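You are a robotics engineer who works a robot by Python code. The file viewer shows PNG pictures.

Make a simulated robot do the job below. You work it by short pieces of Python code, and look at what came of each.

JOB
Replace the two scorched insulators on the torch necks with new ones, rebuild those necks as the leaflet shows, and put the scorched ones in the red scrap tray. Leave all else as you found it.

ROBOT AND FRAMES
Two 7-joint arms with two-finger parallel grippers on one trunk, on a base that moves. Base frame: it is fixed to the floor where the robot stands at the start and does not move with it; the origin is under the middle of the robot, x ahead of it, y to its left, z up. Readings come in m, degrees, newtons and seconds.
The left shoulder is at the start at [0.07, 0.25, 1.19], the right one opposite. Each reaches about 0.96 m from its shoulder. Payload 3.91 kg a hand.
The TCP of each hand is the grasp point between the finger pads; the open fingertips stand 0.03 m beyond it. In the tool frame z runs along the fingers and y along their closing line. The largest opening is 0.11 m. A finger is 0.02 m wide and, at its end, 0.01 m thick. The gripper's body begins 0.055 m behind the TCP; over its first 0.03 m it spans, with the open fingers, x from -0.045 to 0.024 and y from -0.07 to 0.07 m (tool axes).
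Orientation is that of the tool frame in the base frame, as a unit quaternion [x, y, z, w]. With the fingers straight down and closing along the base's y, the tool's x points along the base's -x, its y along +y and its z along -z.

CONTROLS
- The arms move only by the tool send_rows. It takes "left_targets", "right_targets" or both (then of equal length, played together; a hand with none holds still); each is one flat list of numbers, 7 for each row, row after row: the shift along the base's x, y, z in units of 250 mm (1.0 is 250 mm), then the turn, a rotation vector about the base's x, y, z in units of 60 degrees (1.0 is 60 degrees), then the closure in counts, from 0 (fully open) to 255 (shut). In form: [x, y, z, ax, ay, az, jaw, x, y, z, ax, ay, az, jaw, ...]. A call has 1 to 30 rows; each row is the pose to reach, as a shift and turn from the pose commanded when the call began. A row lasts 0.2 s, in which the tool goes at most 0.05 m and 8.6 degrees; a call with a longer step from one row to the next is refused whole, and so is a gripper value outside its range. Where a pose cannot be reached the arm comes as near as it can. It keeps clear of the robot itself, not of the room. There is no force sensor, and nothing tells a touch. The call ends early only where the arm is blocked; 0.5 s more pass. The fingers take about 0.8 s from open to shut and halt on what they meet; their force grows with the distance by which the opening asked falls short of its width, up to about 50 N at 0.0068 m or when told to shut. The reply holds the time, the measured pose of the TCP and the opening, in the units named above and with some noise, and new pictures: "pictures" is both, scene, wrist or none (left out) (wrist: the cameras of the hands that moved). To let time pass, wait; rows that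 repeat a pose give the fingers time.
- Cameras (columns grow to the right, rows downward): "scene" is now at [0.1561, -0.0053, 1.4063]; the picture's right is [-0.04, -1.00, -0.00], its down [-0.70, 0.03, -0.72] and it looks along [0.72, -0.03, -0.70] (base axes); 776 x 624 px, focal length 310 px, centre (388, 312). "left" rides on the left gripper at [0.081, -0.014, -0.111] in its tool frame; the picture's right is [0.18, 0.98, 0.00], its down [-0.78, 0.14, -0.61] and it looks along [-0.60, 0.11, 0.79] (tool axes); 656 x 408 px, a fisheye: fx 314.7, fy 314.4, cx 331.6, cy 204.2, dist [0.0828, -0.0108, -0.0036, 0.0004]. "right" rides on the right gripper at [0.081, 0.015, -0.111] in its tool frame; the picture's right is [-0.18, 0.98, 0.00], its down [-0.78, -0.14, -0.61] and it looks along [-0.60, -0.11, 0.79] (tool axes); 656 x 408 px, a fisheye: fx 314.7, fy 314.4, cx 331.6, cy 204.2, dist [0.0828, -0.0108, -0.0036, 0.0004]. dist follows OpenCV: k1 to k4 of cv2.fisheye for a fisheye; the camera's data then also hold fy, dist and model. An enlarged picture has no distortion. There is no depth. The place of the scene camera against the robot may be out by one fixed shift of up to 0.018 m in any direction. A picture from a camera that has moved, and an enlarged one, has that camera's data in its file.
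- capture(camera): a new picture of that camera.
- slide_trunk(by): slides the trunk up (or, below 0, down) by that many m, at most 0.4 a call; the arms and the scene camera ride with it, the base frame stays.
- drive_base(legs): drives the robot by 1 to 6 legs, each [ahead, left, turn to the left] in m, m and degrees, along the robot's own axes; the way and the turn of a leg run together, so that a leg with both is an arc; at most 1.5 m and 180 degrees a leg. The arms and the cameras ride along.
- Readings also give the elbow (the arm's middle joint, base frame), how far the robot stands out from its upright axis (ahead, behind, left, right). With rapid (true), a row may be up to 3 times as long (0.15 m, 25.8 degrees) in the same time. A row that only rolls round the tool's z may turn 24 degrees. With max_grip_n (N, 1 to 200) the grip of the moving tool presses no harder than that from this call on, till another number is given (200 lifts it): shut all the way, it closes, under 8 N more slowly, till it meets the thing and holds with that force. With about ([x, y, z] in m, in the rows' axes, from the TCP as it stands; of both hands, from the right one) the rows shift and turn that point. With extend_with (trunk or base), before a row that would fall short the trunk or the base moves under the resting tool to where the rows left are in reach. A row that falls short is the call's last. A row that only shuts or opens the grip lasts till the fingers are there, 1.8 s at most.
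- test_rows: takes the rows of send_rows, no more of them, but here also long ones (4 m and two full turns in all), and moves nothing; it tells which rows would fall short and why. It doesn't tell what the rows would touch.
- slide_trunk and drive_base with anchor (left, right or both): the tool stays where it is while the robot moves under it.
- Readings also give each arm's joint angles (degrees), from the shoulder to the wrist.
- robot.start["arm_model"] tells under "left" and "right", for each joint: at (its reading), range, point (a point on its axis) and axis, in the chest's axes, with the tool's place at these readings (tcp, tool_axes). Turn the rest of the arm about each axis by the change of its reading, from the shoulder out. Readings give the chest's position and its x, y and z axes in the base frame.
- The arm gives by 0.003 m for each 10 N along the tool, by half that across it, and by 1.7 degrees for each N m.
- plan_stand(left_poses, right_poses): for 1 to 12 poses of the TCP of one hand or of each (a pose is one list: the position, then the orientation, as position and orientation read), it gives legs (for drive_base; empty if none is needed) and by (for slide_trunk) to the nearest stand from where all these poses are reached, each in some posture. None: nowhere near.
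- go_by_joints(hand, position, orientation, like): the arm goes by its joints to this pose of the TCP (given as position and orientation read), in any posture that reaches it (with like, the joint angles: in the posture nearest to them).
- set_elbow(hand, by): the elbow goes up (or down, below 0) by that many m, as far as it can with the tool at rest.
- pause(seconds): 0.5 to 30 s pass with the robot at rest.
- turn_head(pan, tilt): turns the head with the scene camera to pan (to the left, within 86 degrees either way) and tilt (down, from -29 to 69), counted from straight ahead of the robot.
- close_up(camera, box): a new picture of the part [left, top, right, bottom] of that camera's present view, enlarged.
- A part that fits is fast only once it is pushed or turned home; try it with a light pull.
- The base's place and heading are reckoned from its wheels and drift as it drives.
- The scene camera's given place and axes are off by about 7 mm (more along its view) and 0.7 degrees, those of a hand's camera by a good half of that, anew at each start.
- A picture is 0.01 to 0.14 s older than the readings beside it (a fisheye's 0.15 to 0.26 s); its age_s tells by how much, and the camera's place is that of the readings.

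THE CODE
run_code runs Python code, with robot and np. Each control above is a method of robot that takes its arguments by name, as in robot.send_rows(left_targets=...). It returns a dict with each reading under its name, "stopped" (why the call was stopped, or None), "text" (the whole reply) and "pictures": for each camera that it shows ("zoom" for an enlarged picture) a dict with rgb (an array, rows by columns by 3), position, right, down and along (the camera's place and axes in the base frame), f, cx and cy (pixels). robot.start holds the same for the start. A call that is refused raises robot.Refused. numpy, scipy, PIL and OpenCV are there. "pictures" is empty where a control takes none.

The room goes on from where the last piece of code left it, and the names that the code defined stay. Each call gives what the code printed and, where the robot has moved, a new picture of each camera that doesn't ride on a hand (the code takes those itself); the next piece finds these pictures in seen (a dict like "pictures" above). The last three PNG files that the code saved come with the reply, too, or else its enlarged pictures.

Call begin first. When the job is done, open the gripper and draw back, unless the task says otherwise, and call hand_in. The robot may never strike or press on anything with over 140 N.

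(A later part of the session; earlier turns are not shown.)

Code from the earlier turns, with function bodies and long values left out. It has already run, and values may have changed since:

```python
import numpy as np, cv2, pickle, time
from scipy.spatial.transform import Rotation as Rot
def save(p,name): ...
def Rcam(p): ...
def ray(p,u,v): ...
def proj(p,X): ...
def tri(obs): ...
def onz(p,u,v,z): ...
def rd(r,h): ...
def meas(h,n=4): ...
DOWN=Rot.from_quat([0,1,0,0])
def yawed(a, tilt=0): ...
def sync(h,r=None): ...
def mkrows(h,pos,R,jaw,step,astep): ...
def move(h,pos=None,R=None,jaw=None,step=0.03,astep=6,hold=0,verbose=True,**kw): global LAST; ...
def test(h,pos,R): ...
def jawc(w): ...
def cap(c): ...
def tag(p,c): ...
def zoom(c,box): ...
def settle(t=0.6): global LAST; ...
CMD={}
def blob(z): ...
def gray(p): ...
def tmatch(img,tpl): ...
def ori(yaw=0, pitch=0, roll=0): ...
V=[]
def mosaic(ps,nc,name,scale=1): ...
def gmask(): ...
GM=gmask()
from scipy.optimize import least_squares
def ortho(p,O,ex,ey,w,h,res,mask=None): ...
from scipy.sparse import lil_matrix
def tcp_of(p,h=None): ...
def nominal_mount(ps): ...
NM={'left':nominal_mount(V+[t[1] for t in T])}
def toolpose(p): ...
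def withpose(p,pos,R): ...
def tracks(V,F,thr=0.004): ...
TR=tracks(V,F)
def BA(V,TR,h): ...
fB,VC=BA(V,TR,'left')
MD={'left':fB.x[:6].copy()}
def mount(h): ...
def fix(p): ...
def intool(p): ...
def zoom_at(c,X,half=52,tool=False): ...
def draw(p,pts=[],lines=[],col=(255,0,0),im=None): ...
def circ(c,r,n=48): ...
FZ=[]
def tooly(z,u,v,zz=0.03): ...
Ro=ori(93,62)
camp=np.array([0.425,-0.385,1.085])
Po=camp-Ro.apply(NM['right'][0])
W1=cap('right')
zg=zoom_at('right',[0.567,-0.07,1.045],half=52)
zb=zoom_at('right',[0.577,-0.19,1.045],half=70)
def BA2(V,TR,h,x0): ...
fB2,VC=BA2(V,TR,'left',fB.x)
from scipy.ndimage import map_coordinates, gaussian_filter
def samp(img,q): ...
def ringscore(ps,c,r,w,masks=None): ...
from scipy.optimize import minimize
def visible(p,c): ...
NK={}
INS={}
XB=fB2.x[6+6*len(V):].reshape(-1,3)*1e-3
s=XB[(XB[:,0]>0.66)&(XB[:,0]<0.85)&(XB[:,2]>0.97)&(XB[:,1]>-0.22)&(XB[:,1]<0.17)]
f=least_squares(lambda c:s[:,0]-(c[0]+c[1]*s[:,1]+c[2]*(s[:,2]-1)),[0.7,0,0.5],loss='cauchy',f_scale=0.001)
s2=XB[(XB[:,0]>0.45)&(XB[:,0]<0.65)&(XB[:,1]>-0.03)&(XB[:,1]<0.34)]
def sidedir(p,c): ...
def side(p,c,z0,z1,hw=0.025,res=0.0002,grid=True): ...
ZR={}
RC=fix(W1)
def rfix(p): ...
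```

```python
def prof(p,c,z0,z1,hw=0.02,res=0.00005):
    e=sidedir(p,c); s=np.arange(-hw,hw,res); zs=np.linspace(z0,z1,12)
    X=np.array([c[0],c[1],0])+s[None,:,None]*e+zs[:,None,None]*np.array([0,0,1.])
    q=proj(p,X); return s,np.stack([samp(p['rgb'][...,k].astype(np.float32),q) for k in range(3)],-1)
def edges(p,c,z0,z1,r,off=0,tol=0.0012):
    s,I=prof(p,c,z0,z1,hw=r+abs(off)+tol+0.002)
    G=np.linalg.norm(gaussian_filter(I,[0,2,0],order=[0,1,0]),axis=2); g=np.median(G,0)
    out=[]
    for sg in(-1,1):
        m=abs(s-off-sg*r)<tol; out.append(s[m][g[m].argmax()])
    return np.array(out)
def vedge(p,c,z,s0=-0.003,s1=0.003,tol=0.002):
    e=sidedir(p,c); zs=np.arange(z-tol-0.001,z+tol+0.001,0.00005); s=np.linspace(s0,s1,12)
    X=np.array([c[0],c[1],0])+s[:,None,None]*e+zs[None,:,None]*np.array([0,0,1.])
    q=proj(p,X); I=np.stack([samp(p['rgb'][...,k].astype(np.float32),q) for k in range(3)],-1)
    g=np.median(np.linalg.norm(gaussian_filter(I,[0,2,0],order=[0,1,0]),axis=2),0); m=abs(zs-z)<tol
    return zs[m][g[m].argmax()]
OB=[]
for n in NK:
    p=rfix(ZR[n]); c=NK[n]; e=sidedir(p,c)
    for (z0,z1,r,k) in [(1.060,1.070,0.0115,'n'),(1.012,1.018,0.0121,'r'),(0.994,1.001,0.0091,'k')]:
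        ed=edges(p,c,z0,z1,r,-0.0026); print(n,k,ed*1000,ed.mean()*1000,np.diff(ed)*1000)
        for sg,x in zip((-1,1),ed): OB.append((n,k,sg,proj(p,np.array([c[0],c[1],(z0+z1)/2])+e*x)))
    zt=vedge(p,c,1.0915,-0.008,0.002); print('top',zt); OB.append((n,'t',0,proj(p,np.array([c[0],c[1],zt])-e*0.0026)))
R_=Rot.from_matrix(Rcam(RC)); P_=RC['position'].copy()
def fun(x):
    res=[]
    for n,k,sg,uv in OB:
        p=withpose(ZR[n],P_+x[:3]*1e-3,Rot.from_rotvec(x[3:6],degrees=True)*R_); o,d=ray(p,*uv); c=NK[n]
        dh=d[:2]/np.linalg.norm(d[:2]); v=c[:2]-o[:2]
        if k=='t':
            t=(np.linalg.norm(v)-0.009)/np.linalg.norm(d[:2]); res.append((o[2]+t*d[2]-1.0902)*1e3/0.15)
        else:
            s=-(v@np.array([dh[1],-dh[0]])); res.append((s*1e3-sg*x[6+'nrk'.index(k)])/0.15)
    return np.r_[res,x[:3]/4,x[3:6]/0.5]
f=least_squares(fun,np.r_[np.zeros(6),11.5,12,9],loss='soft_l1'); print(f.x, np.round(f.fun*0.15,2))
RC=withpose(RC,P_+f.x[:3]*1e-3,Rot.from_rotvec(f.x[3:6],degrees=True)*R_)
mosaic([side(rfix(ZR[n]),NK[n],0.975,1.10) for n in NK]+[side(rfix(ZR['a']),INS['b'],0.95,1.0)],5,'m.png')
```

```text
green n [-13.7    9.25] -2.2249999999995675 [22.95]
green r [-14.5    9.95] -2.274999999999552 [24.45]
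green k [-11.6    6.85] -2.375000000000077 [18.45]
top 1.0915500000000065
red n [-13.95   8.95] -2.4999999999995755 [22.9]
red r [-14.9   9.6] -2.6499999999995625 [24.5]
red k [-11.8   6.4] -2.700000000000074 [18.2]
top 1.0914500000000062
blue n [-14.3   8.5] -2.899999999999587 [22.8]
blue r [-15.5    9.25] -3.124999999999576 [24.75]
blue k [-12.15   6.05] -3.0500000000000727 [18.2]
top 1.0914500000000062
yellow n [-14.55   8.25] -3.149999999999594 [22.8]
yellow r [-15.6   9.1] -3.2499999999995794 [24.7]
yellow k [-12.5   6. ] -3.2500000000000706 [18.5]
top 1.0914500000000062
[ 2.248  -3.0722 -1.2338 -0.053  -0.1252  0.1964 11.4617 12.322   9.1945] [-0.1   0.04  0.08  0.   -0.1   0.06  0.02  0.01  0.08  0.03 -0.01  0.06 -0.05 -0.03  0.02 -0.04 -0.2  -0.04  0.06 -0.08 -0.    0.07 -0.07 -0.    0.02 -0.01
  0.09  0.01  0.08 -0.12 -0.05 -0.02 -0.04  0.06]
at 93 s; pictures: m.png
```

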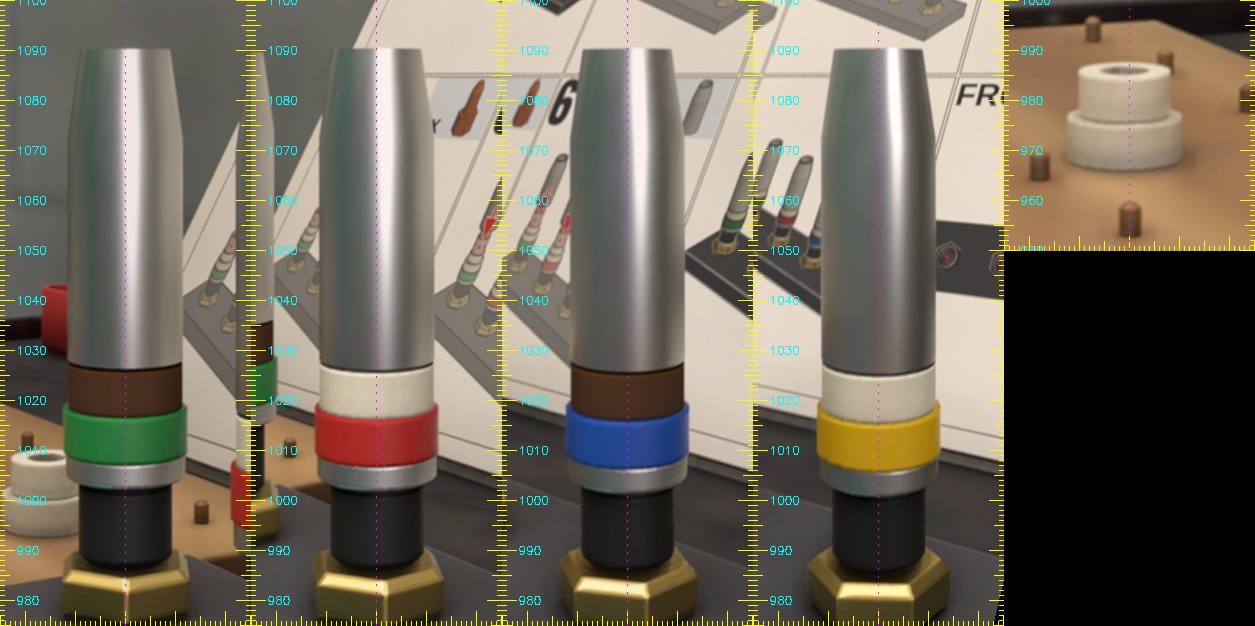

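```python
OFF=np.array([-0.0015,0.0005,0.0023])  # actual - commanded (mean)
def go(p,R=DOWN,**kw): return move('left',np.array(p)-OFF,R,**kw)
go([0.53,0.10,1.17],jaw=jawc(0.036))
g=NK['green']
go([g[0],g[1],1.17]); go([g[0],g[1],1.135],step=0.01); settle(1.0)
def look(c,z0,z1,hw=0.03,lz=0.03,lhalf=52,name='m.png',res=0.0002):
    global ZL,ZS
    d=np.linalg.norm(np.array(c[:2])-RC['position'][:2])
    half=max(52,(z1-z0)/2/d*315*1.25)
    ZS=zoom_at('right',[c[0],c[1],(z0+z1)/2],half=half)
    ZL=zoom_at('left',[0,0,lz],half=lhalf,tool=True)
    q=intool(ZL)
    a=draw(q,[[0,0,0.03]],[[[0,0,0.0],[0,0,0.09]]])[::-1,::-1]
    mosaic([a,side(rfix(ZS),c,z0,z1,hw=hw,res=res)],2,name)
look(g,1.01,1.135,hw=0.04,lz=0.04)
print(toolpose(ZL)[0])
```

```text
left at [0.5289 0.1013 1.1676] err mm [-2.6  1.8 -0.1] rot err [-0.34  0.23 -0.  ] open 0.0358
left at [ 0.5585 -0.0777  1.1702] err mm [-4.3 -2.3  2.5] rot err [ 0.   -0.11  0.  ] open 0.0358
left at [ 0.5601 -0.0756  1.1342] err mm [-2.7 -0.2  1.5] rot err [ 0.   -0.23  0.  ] open 0.0358
[ 0.5608 -0.0756  1.134 ]
at 98 s; pictures: scene, m.png
```

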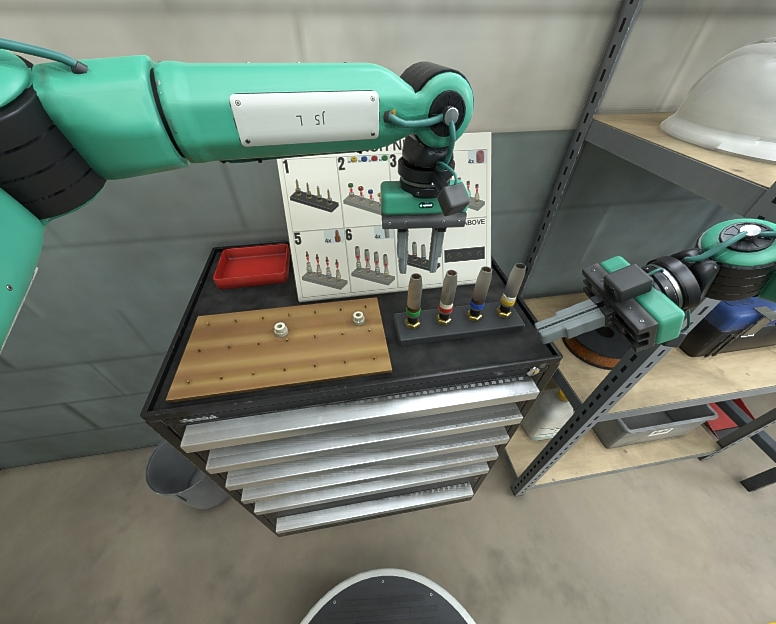

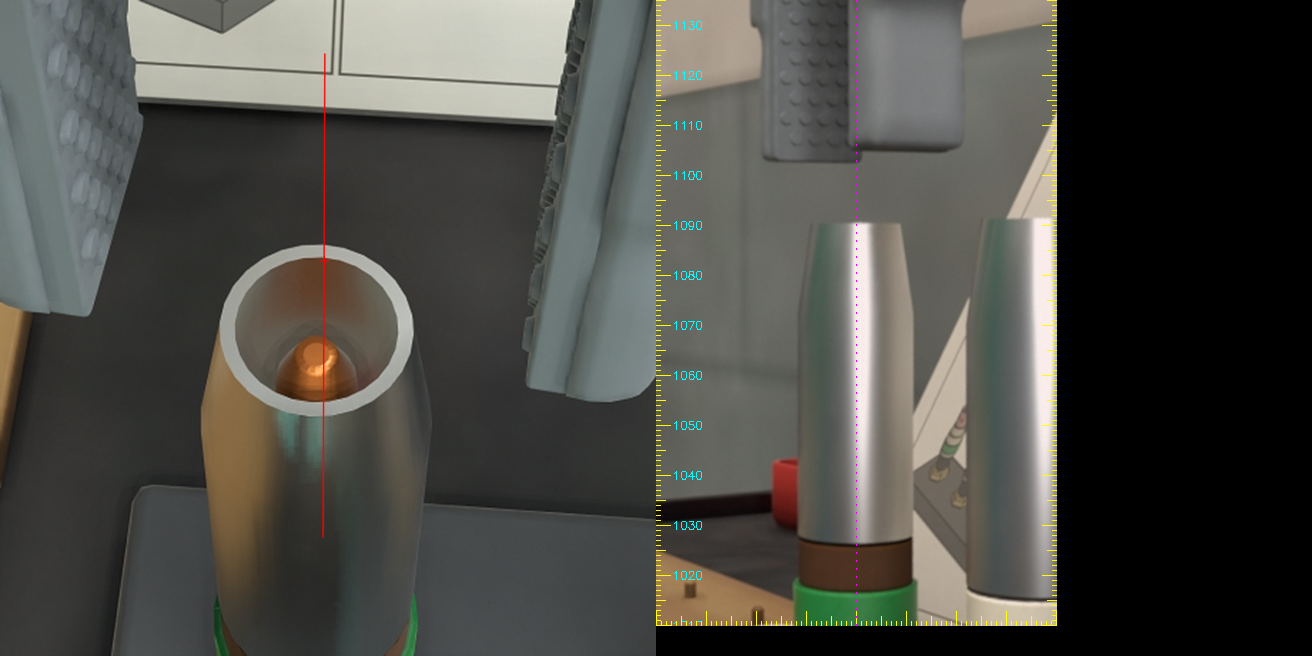

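```python
def rel(dx=0,dy=0,dz=0,**kw): return move('left',CMD['left'][0]+np.array([dx,dy,dz])*1e-3,**kw)
def tside(z,c,z0,z1,**kw):
    """left camera rectified view"""
    return side(fix(z),c,z0,z1,**kw)
def ringy(nm):
    # lateral offset (mm, + = base y) of the neck's colour ring from the tool axis, by the left camera
    c=NK[nm]; z=zoom_at('left',[c[0],c[1],1.02],half=52); p=fix(z); t,R=toolpose(z)
    ed=edges(p,c,1.009,1.017,0.01235,tol=0.0025); e=sidedir(p,c)
    X=np.array([c[0],c[1],0])+e*ed.mean()
    return (X[1]-t[1])*1000,np.diff(ed)[0]*1000,z
rel(0.5,0.6,-52,step=0.008); settle(1.0)
look(g,1.0,1.11,hw=0.04,lz=0.035,lhalf=60)
print(toolpose(ZL)[0],ringy('green')[:2])
```

```text
left at [ 0.5612 -0.0732  1.0832] err mm [-2.1  1.6  2.5] rot err [ 0.   -0.11  0.  ] open 0.0358
[ 0.5615 -0.0735  1.083 ] (np.float64(-1.3171648217918523), np.float64(25.10000000000072))
at 101 s; pictures: scene, m.png
```

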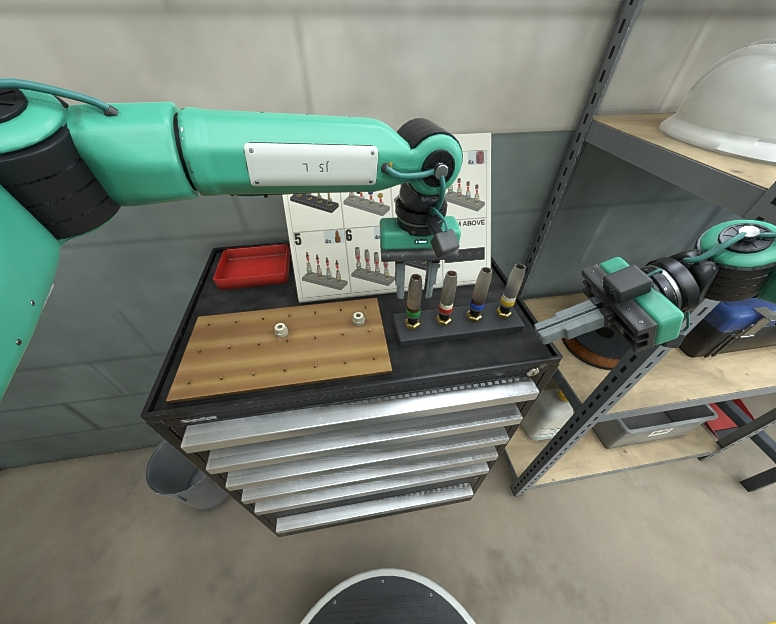

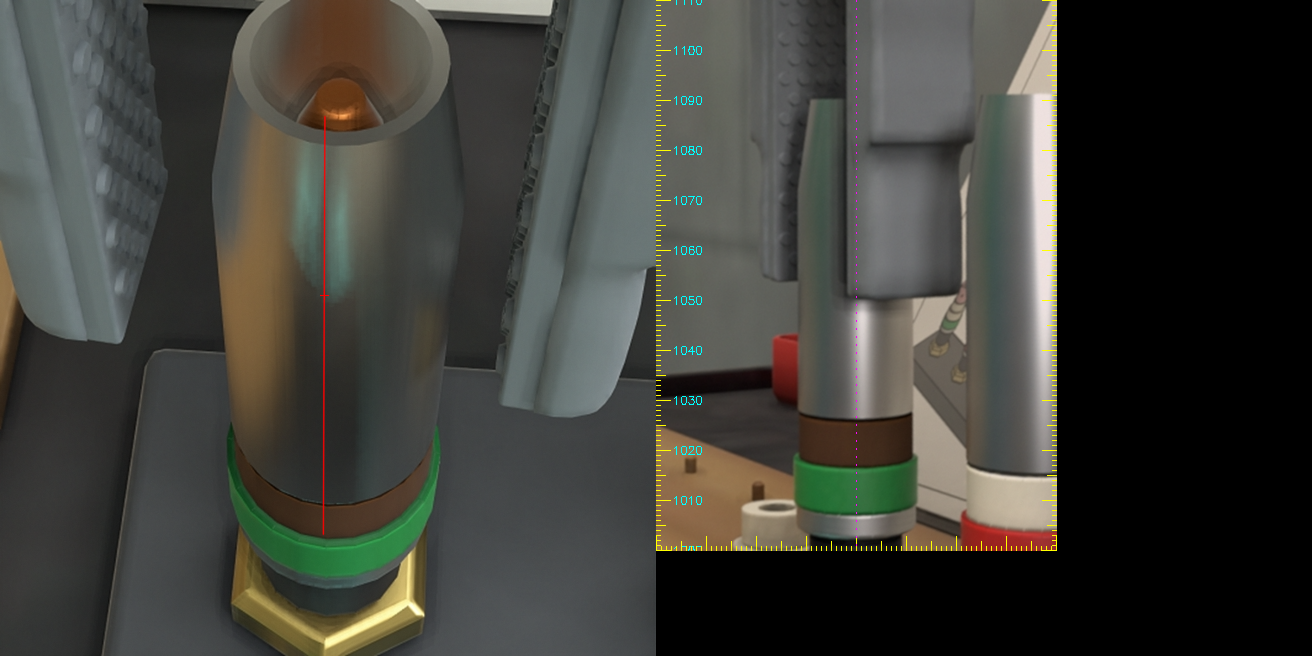

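```python
def centre_y(nm,tol=0.25,target=0,n=5):
    for i in range(n):
        dy,w,z=ringy(nm); print('dy',round(dy,2),'w',round(w,2),toolpose(z)[0])
        if abs(dy-target)<tol: break
        rel(0,float(np.clip(dy-target,-2,2))*0.9,0,verbose=False); settle(0.6)
centre_y('green')
```

```text
dy -1.29 w 25.05 [ 0.5615 -0.0735  1.083 ]
dy -0.15 w 25.15 [ 0.5617 -0.0753  1.0826]
at 102 s; pictures: scene, 232_zoom.png, 236_zoom.png
```

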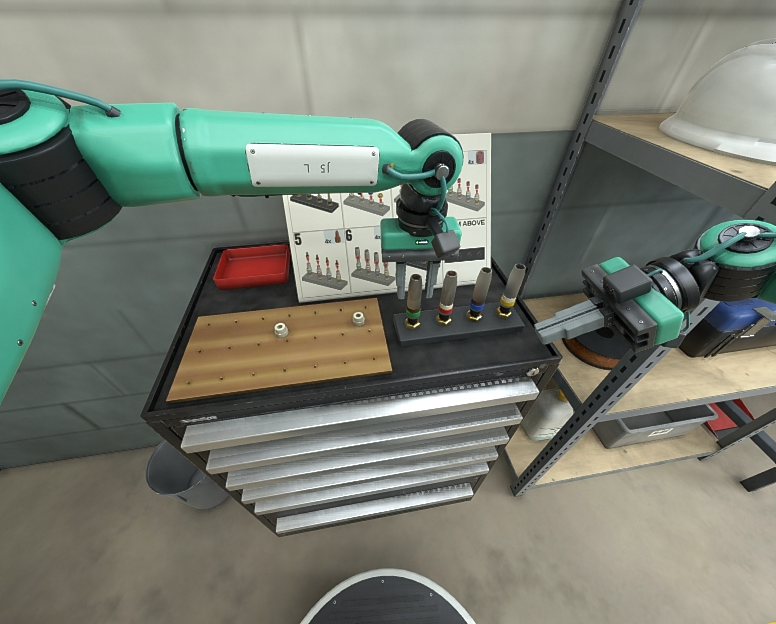

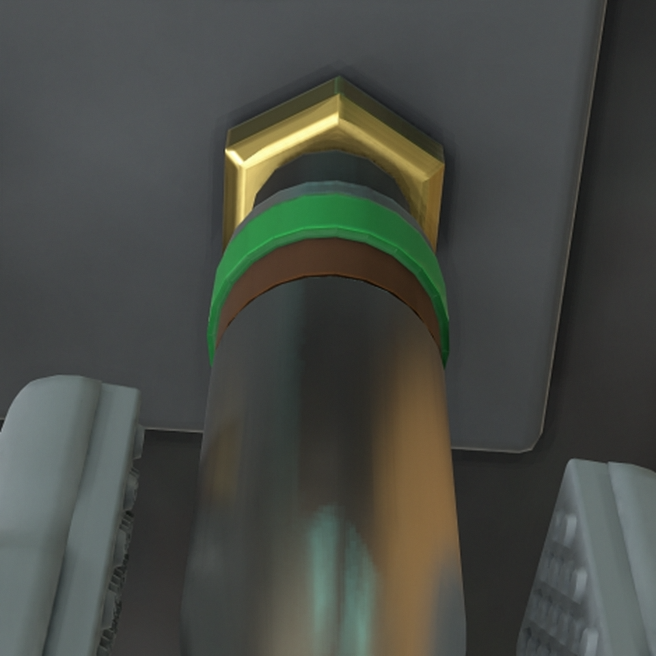

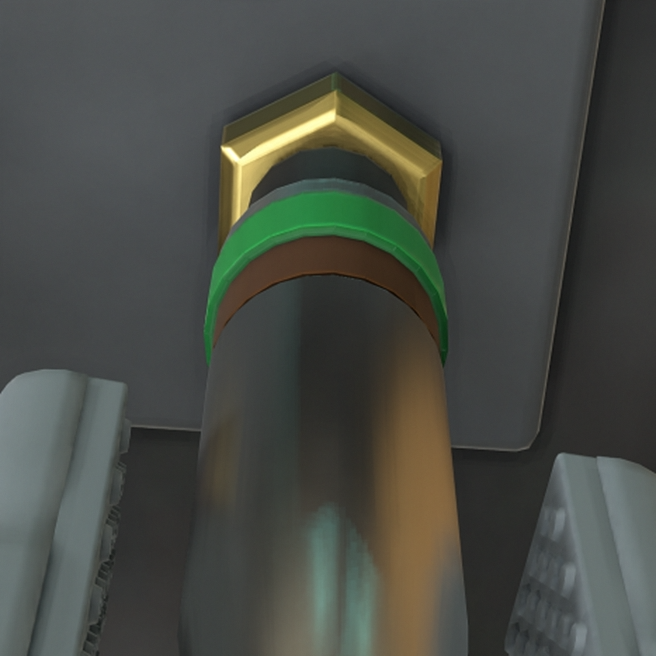

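```python
move('left',jaw=255,hold=4,max_grip_n=20); settle(0.8)
G={}; G['g_noz']=(CMD['left'][0].copy(),toolpose(cap('left'))[0])
look(g,0.975,1.10,hw=0.03,lz=0.04,lhalf=60,name='m0.png'); ZG0=ZL; print(ringy('green')[:2])
rel(0,0,4,step=0.001); settle(0.8)
look(g,0.975,1.10,hw=0.03,lz=0.04,lhalf=60,name='m1.png'); print(toolpose(ZL)[0])
```

```text
left at [ 0.5608 -0.0754  1.0834] err mm [-2.5  0.5  2.7] rot err [0.   0.   0.11] open 0.0228
(np.float64(0.09220326975267756), np.float64(25.250000000000725))
left at [ 0.5608 -0.0755  1.0835] err mm [-2.5  0.4 -1.2] rot err [0.23 0.11 0.  ] open 0.0228
[ 0.5623 -0.0754  1.0828]
at 107 s; pictures: scene, m0.png, m1.png
```

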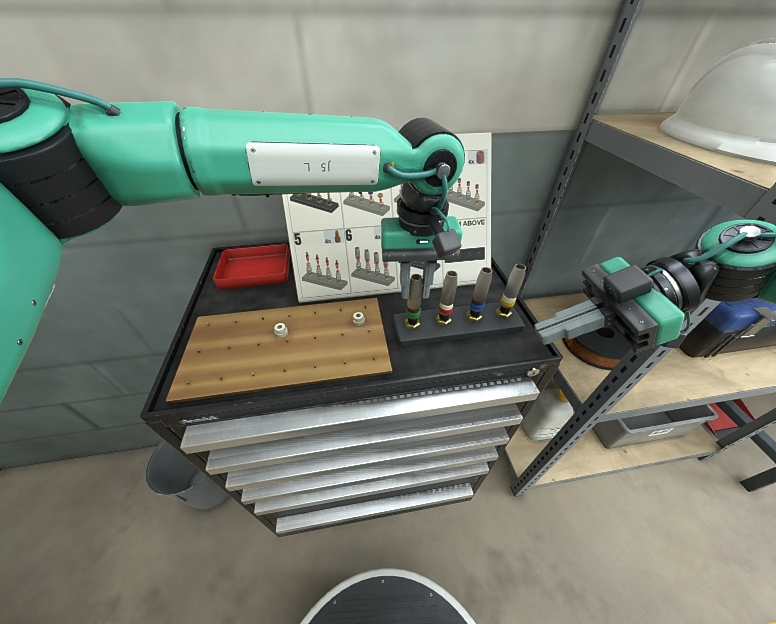

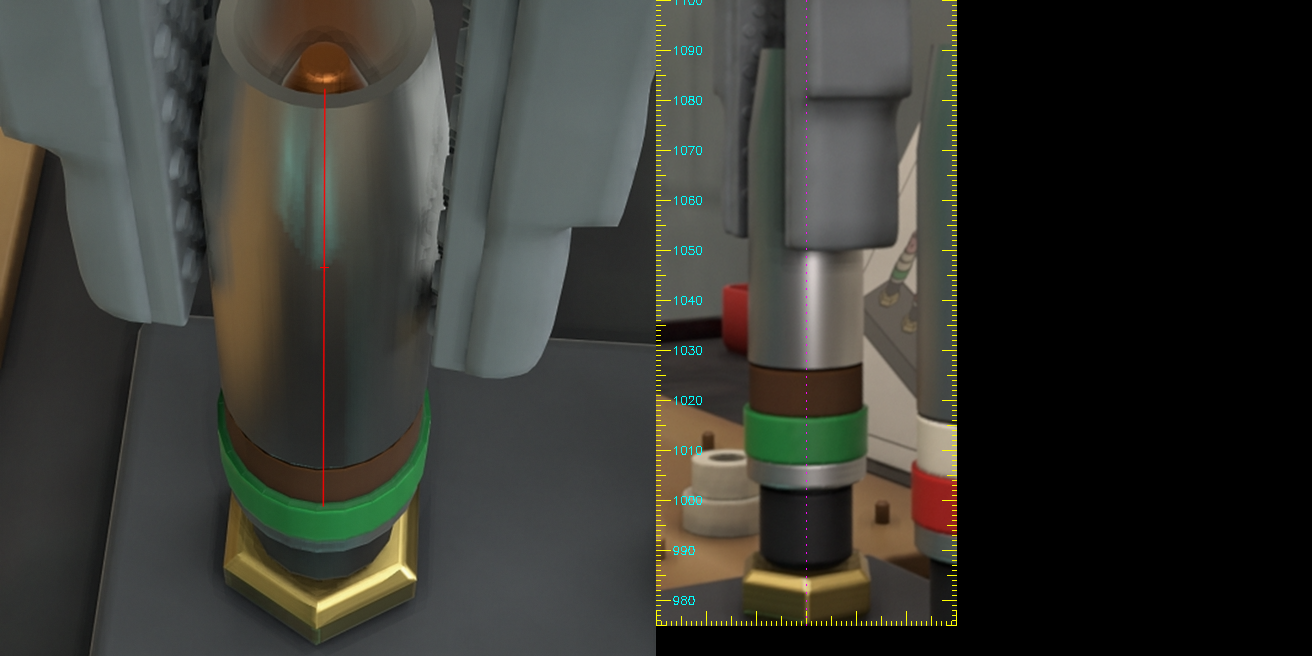

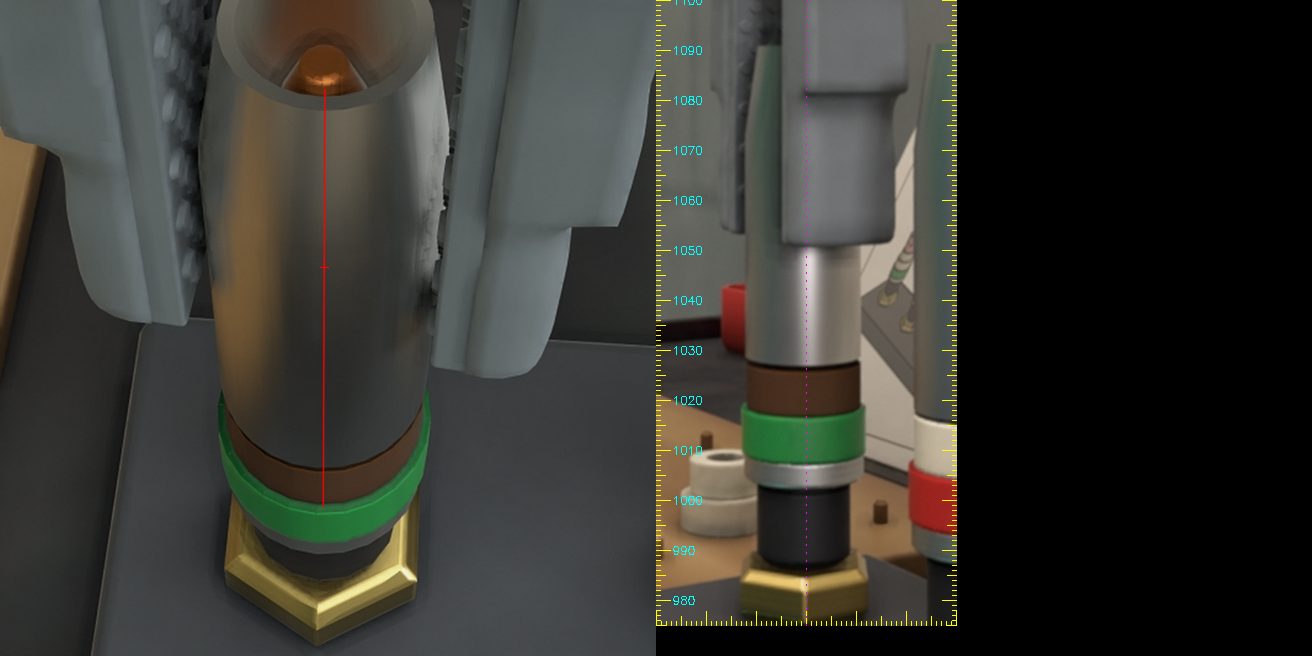

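```python
z0=G['g_noz'][1][2]
for i in range(3):
    rel(0,0,1.5,step=0.001); settle(0.5); t=toolpose(cap('left'))[0]; print('rise',(t[2]-z0)*1000)
    if t[2]-z0>0.003: break
look(g,0.975,1.10,hw=0.03,lz=0.04,lhalf=60,name='m1.png')
```

```text
left at [ 0.5605 -0.075   1.0856] err mm [-2.8  0.9 -0.6] rot err [0.11 0.11 0.  ] open 0.0228
rise 2.5262203521758675
left at [ 0.5613 -0.0758  1.0849] err mm [-2.   0.1 -2.8] rot err [0.23 0.11 0.  ] open 0.0227
rise 3.129932461055862
at 109 s; pictures: scene, m1.png
```

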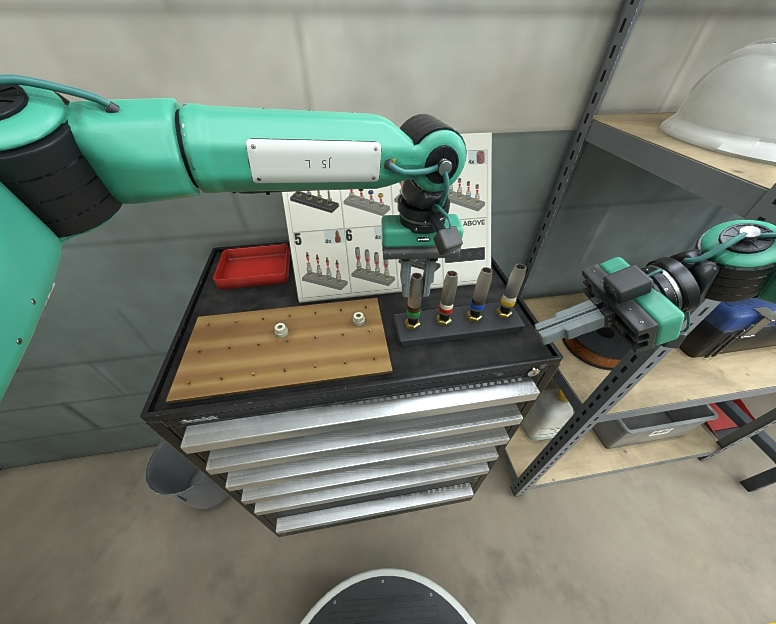

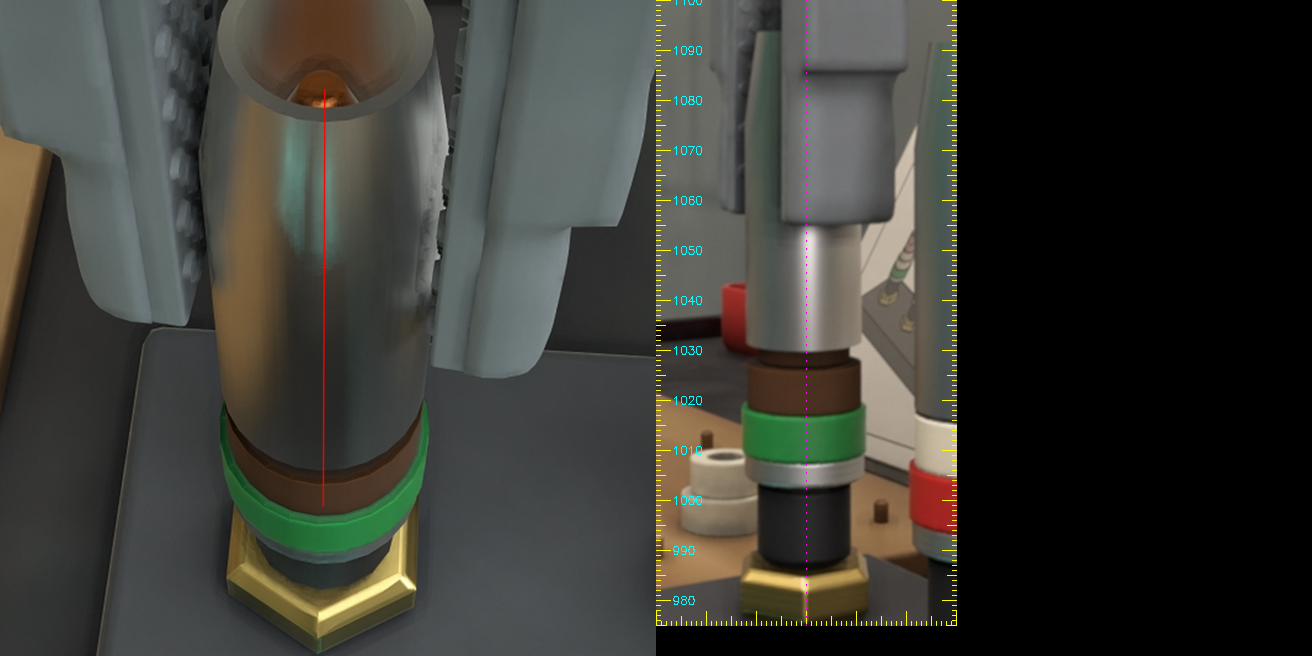

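```python
move('left',jaw=255,hold=2,max_grip_n=30)
rel(0,0,12,step=0.002); settle(0.5)
look(g,1.0,1.125,hw=0.03,lz=0.05,lhalf=60,name='m0.png')
rel(0,0,25,step=0.004); settle(0.5)
look(g,1.0,1.125,hw=0.03,lz=0.06,lhalf=60,name='m1.png')
```

```text
left at [ 0.5602 -0.0752  1.0865] err mm [-3.1  0.7 -1.2] rot err [0.23 0.   0.  ] open 0.0222
left at [ 0.5621 -0.0753  1.1036] err mm [-1.2  0.6  3.9] rot err [ 0.11 -0.34  0.11] open 0.0224
left at [ 0.56   -0.0757  1.1248] err mm [-3.3  0.2  0.1] rot err [ 0.   -0.34  0.11] open 0.0224
at 114 s; pictures: scene, m0.png, m1.png
```

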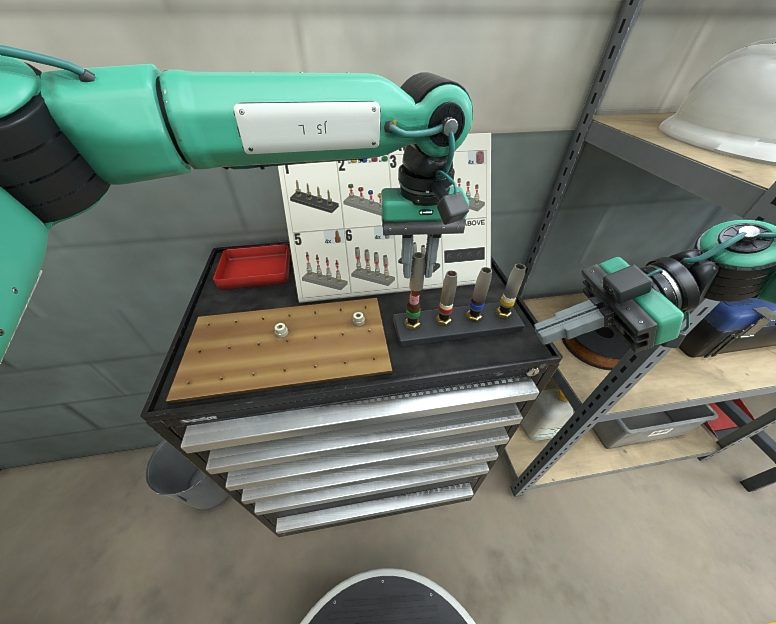

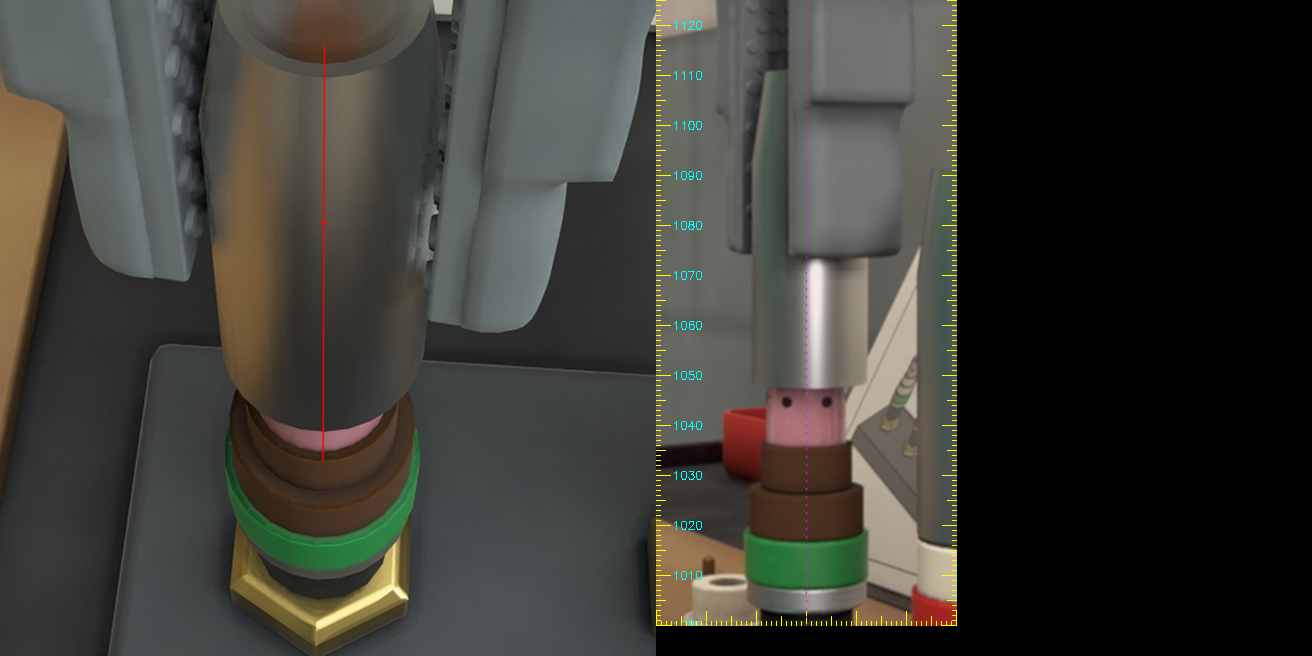

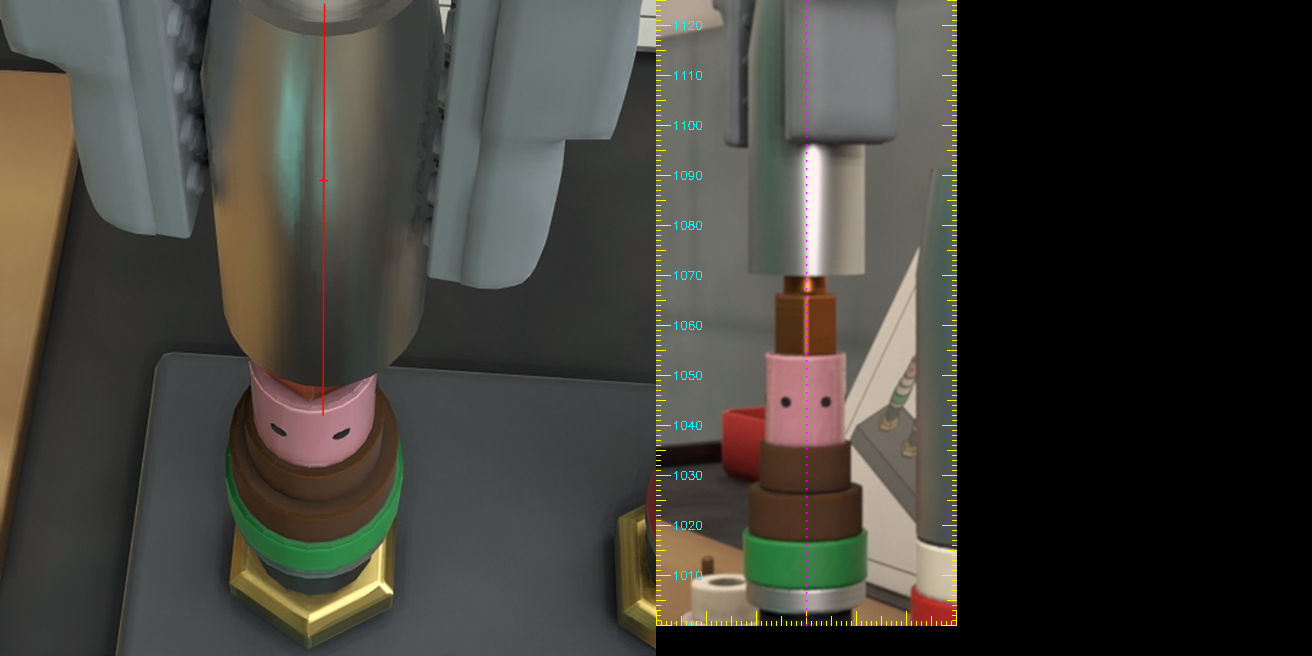

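```python
rel(0,0,35,step=0.006); settle(0.5)
look(g,1.0,1.125,hw=0.03,lz=0.09,lhalf=60,name='m0.png')
go([0.53,0.07,1.16],step=0.02); go([0.50,0.07,1.08],step=0.02); settle(0.8)
def top(p,c,z,hw=0.03,res=0.0002,grid=True):
    n=int(round(2*hw/res))+1
    im,m=ortho(p,[c[0]+hw,c[1]+hw,z],[0,-1,0],[-1,0,0],n,n,res); im=im.copy()
    if grid:
        st=10 if hw<0.06 else 50
        for k in range(2):
            for s in np.arange(np.ceil((c[k]-hw)*1000),(c[k]+hw)*1000):
                v=int(round((c[k]+hw-s/1000)/res)); L=12 if s%10==0 else 7 if s%5==0 else 3 if hw<0.06 else 0
                if k==0:
                    cv2.line(im,(0,v),(L,v),(255,255,0),1)
                    if s%st==0: cv2.putText(im,str(int(s)),(14,v+4),0,0.38,(0,255,255),1)
                else:
                    cv2.line(im,(v,0),(v,L),(255,255,0),1)
                    if s%st==0: cv2.putText(im,str(int(s)),(v-8,24),0,0.38,(0,255,255),1)
    return im
# median ortho of board from the calibrated views
oo=[ortho(p,[0.68,0.36,0.9705],[0,-1,0],[-1,0,0],1040,600,0.0004,GM) for p in VC]
st=np.array([np.where(m[...,None]>0,i,np.nan) for i,m in oo]); med=np.nan_to_num(np.nanmedian(st,0)).astype(np.uint8)
save(med,'m1.png')
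gm=cv2.cvtColor(med,cv2.COLOR_RGB2GRAY).astype(float); D=gaussian_filter(gm,12)-gaussian_filter(gm,4)
PEG={}
ex=np.array([np.cos(np.radians(6.15)),np.sin(np.radians(6.15))]); ey=np.array([-ex[1],ex[0]])
for i in range(3):
    for j in range(7):
        c=np.array([0.494,-0.003])+ex*0.065*i+ey*0.05*j; u,v=int((0.36-c[1])/0.0004),int((0.68-c[0])/0.0004)
        w=D[v-20:v+21,u-20:u+21]; a,b=np.unravel_index(w.argmax(),w.shape)
        PEG[i,j]=np.array([0.68-(v-20+a)*0.0004,0.36-(u-20+b)*0.0004]); 
    print(i,[tuple(np.round(PEG[i,j]*1000,1).tolist()) for j in range(7)])
```

```text
left at [ 0.5601 -0.0784  1.1602] err mm [-3.2 -2.5  0.5] rot err [ 0.   -0.34  0.11] open 0.0224
left at [0.5296 0.0695 1.1617] err mm [-1.9  0.   4. ] rot err [-0.11 -0.23 -0.11] open 0.0224
left at [0.498  0.0698 1.0803] err mm [-3.5  0.3  2.6] rot err [ 0.   -0.23  0.  ] open 0.0224
0 [(492.4, -0.8), (487.6, 48.4), (482.0, 97.2), (476.8, 146.0), (471.6, 195.2), (466.4, 245.2), (461.2, 294.8)]
1 [(556.0, 6.0), (550.4, 54.8), (545.6, 104.0), (540.4, 153.2), (535.2, 202.4), (530.0, 252.0), (525.2, 301.6)]
2 [(621.2, 12.0), (615.6, 61.6), (610.8, 111.2), (604.8, 160.4), (600.0, 210.0), (594.4, 259.2), (588.8, 308.4)]
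at 120 s; pictures: scene, m0.png, m1.png
```

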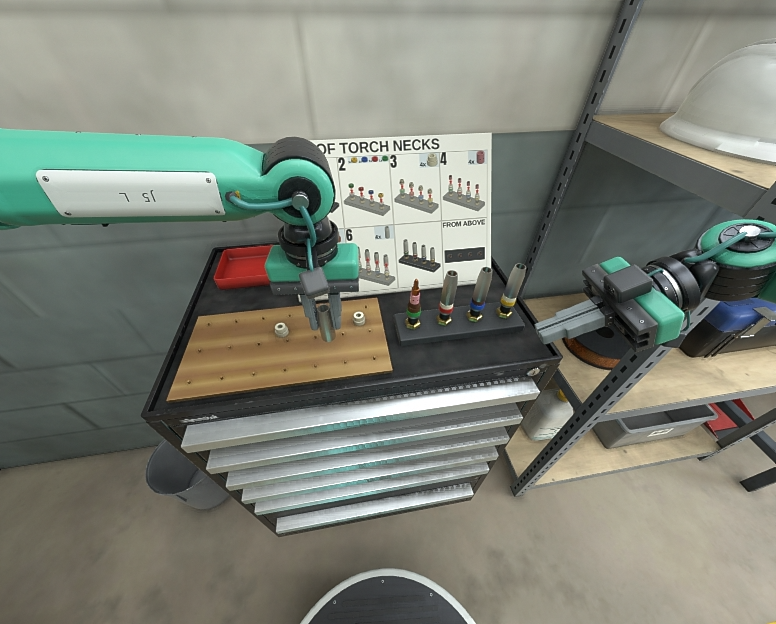

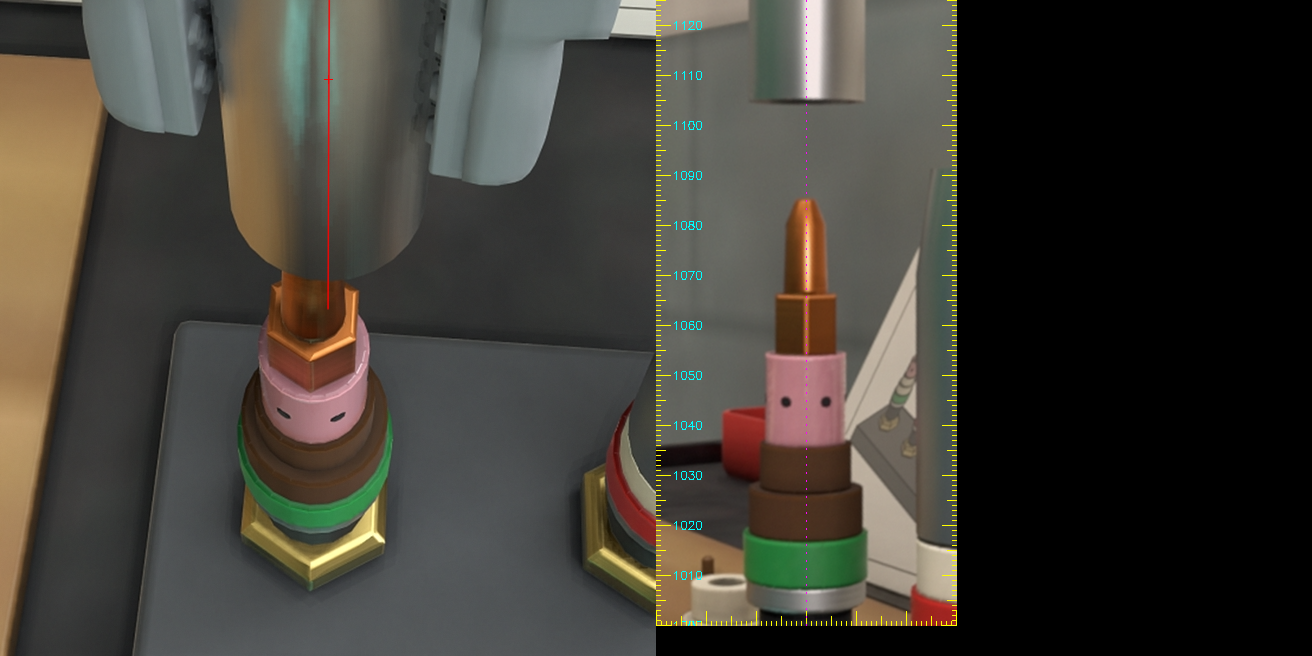

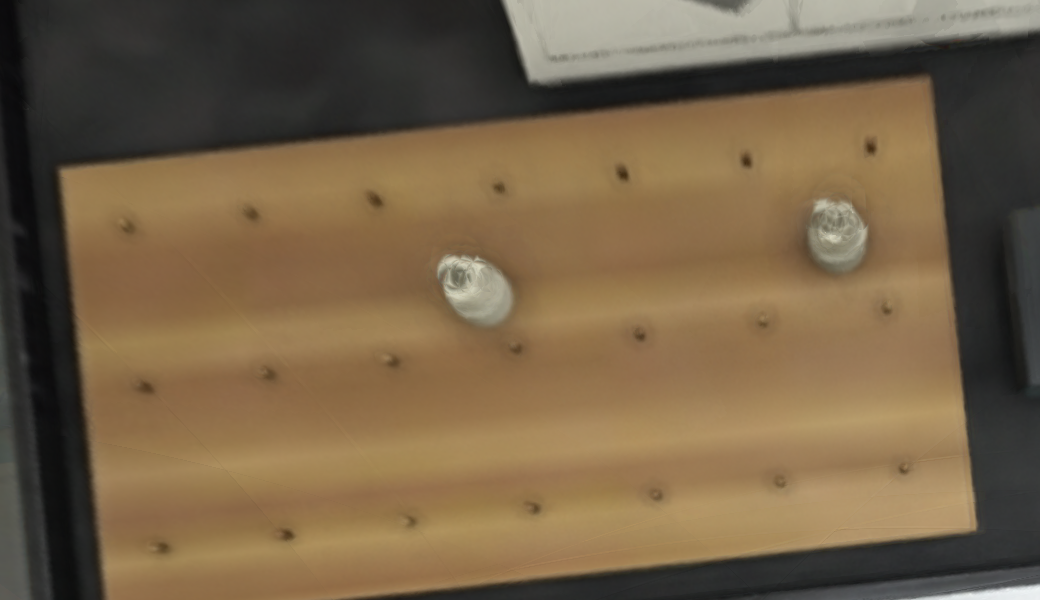

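```python
pn=PEG[0,3]
go([pn[0],pn[1],1.08],step=0.02); go([pn[0],pn[1],1.038],step=0.008); settle(0.8)
look(pn,0.955,1.035,hw=0.03,lz=0.06,lhalf=60,name='m0.png',res=0.00015); print(toolpose(ZL)[0])
```

```text
left at [0.4769 0.1466 1.0803] err mm [-1.4  1.1  2.6] rot err [-0.11 -0.23  0.  ] open 0.0224
left at [0.4746 0.1466 1.0365] err mm [-3.7  1.1  0.8] rot err [ 0.   -0.23  0.  ] open 0.0224
[0.4745 0.1468 1.0376]
at 124 s; pictures: scene, m0.png
```

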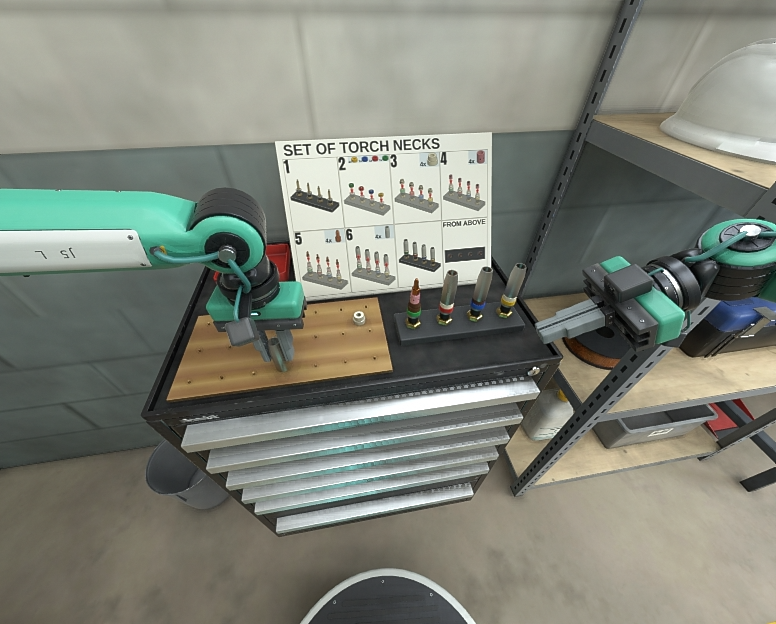

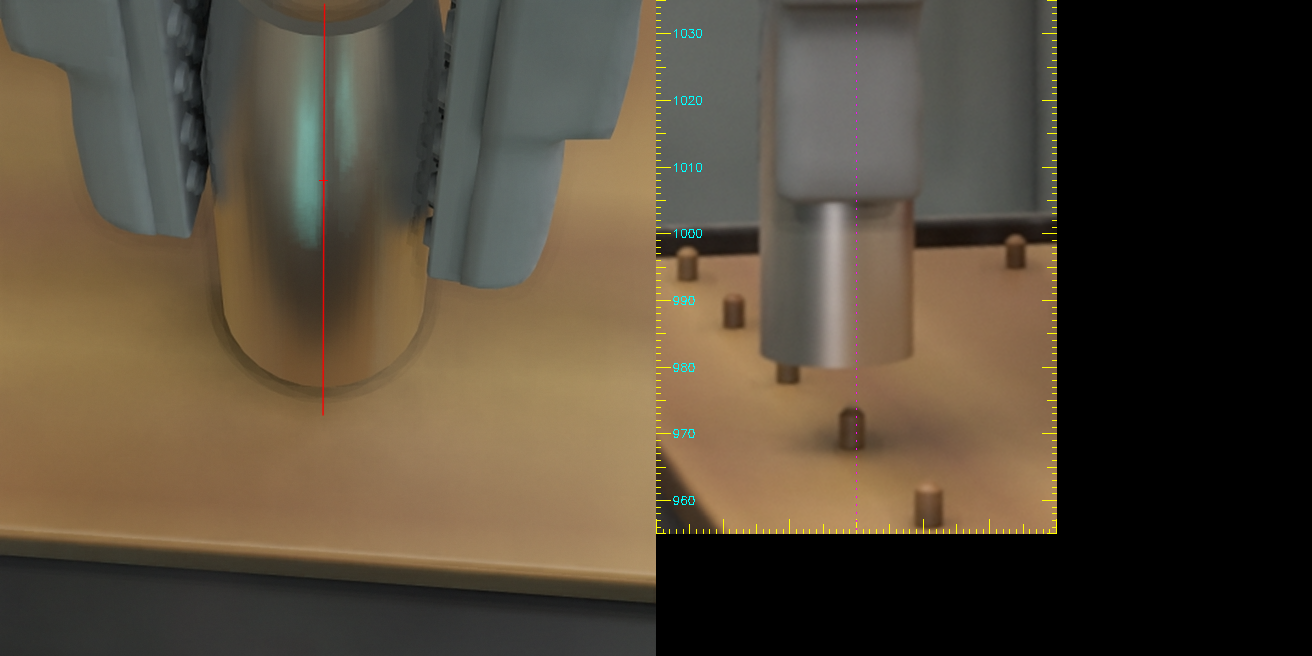

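```python
rel(2,-0.5,-12,step=0.004); settle(0.6)
look(pn,0.955,1.035,hw=0.03,lz=0.06,lhalf=60,name='m0.png',res=0.00015); print(toolpose(ZL)[0])
rel(0,0,-2.5,step=0.001); settle(0.6)
look(pn,0.955,1.035,hw=0.03,lz=0.06,lhalf=60,name='m1.png',res=0.00015); print(toolpose(ZL)[0])
```

```text
left at [0.4773 0.145  1.0269] err mm [-3.   0.   3.2] rot err [ 0.   -0.11  0.  ] open 0.0224
[0.4779 0.1463 1.0271]
left at [0.478  0.1452 1.024 ] err mm [-2.3  0.2  2.8] rot err [ 0.   -0.23  0.  ] open 0.0224
[0.4784 0.1447 1.0247]
at 127 s; pictures: scene, m0.png, m1.png
```

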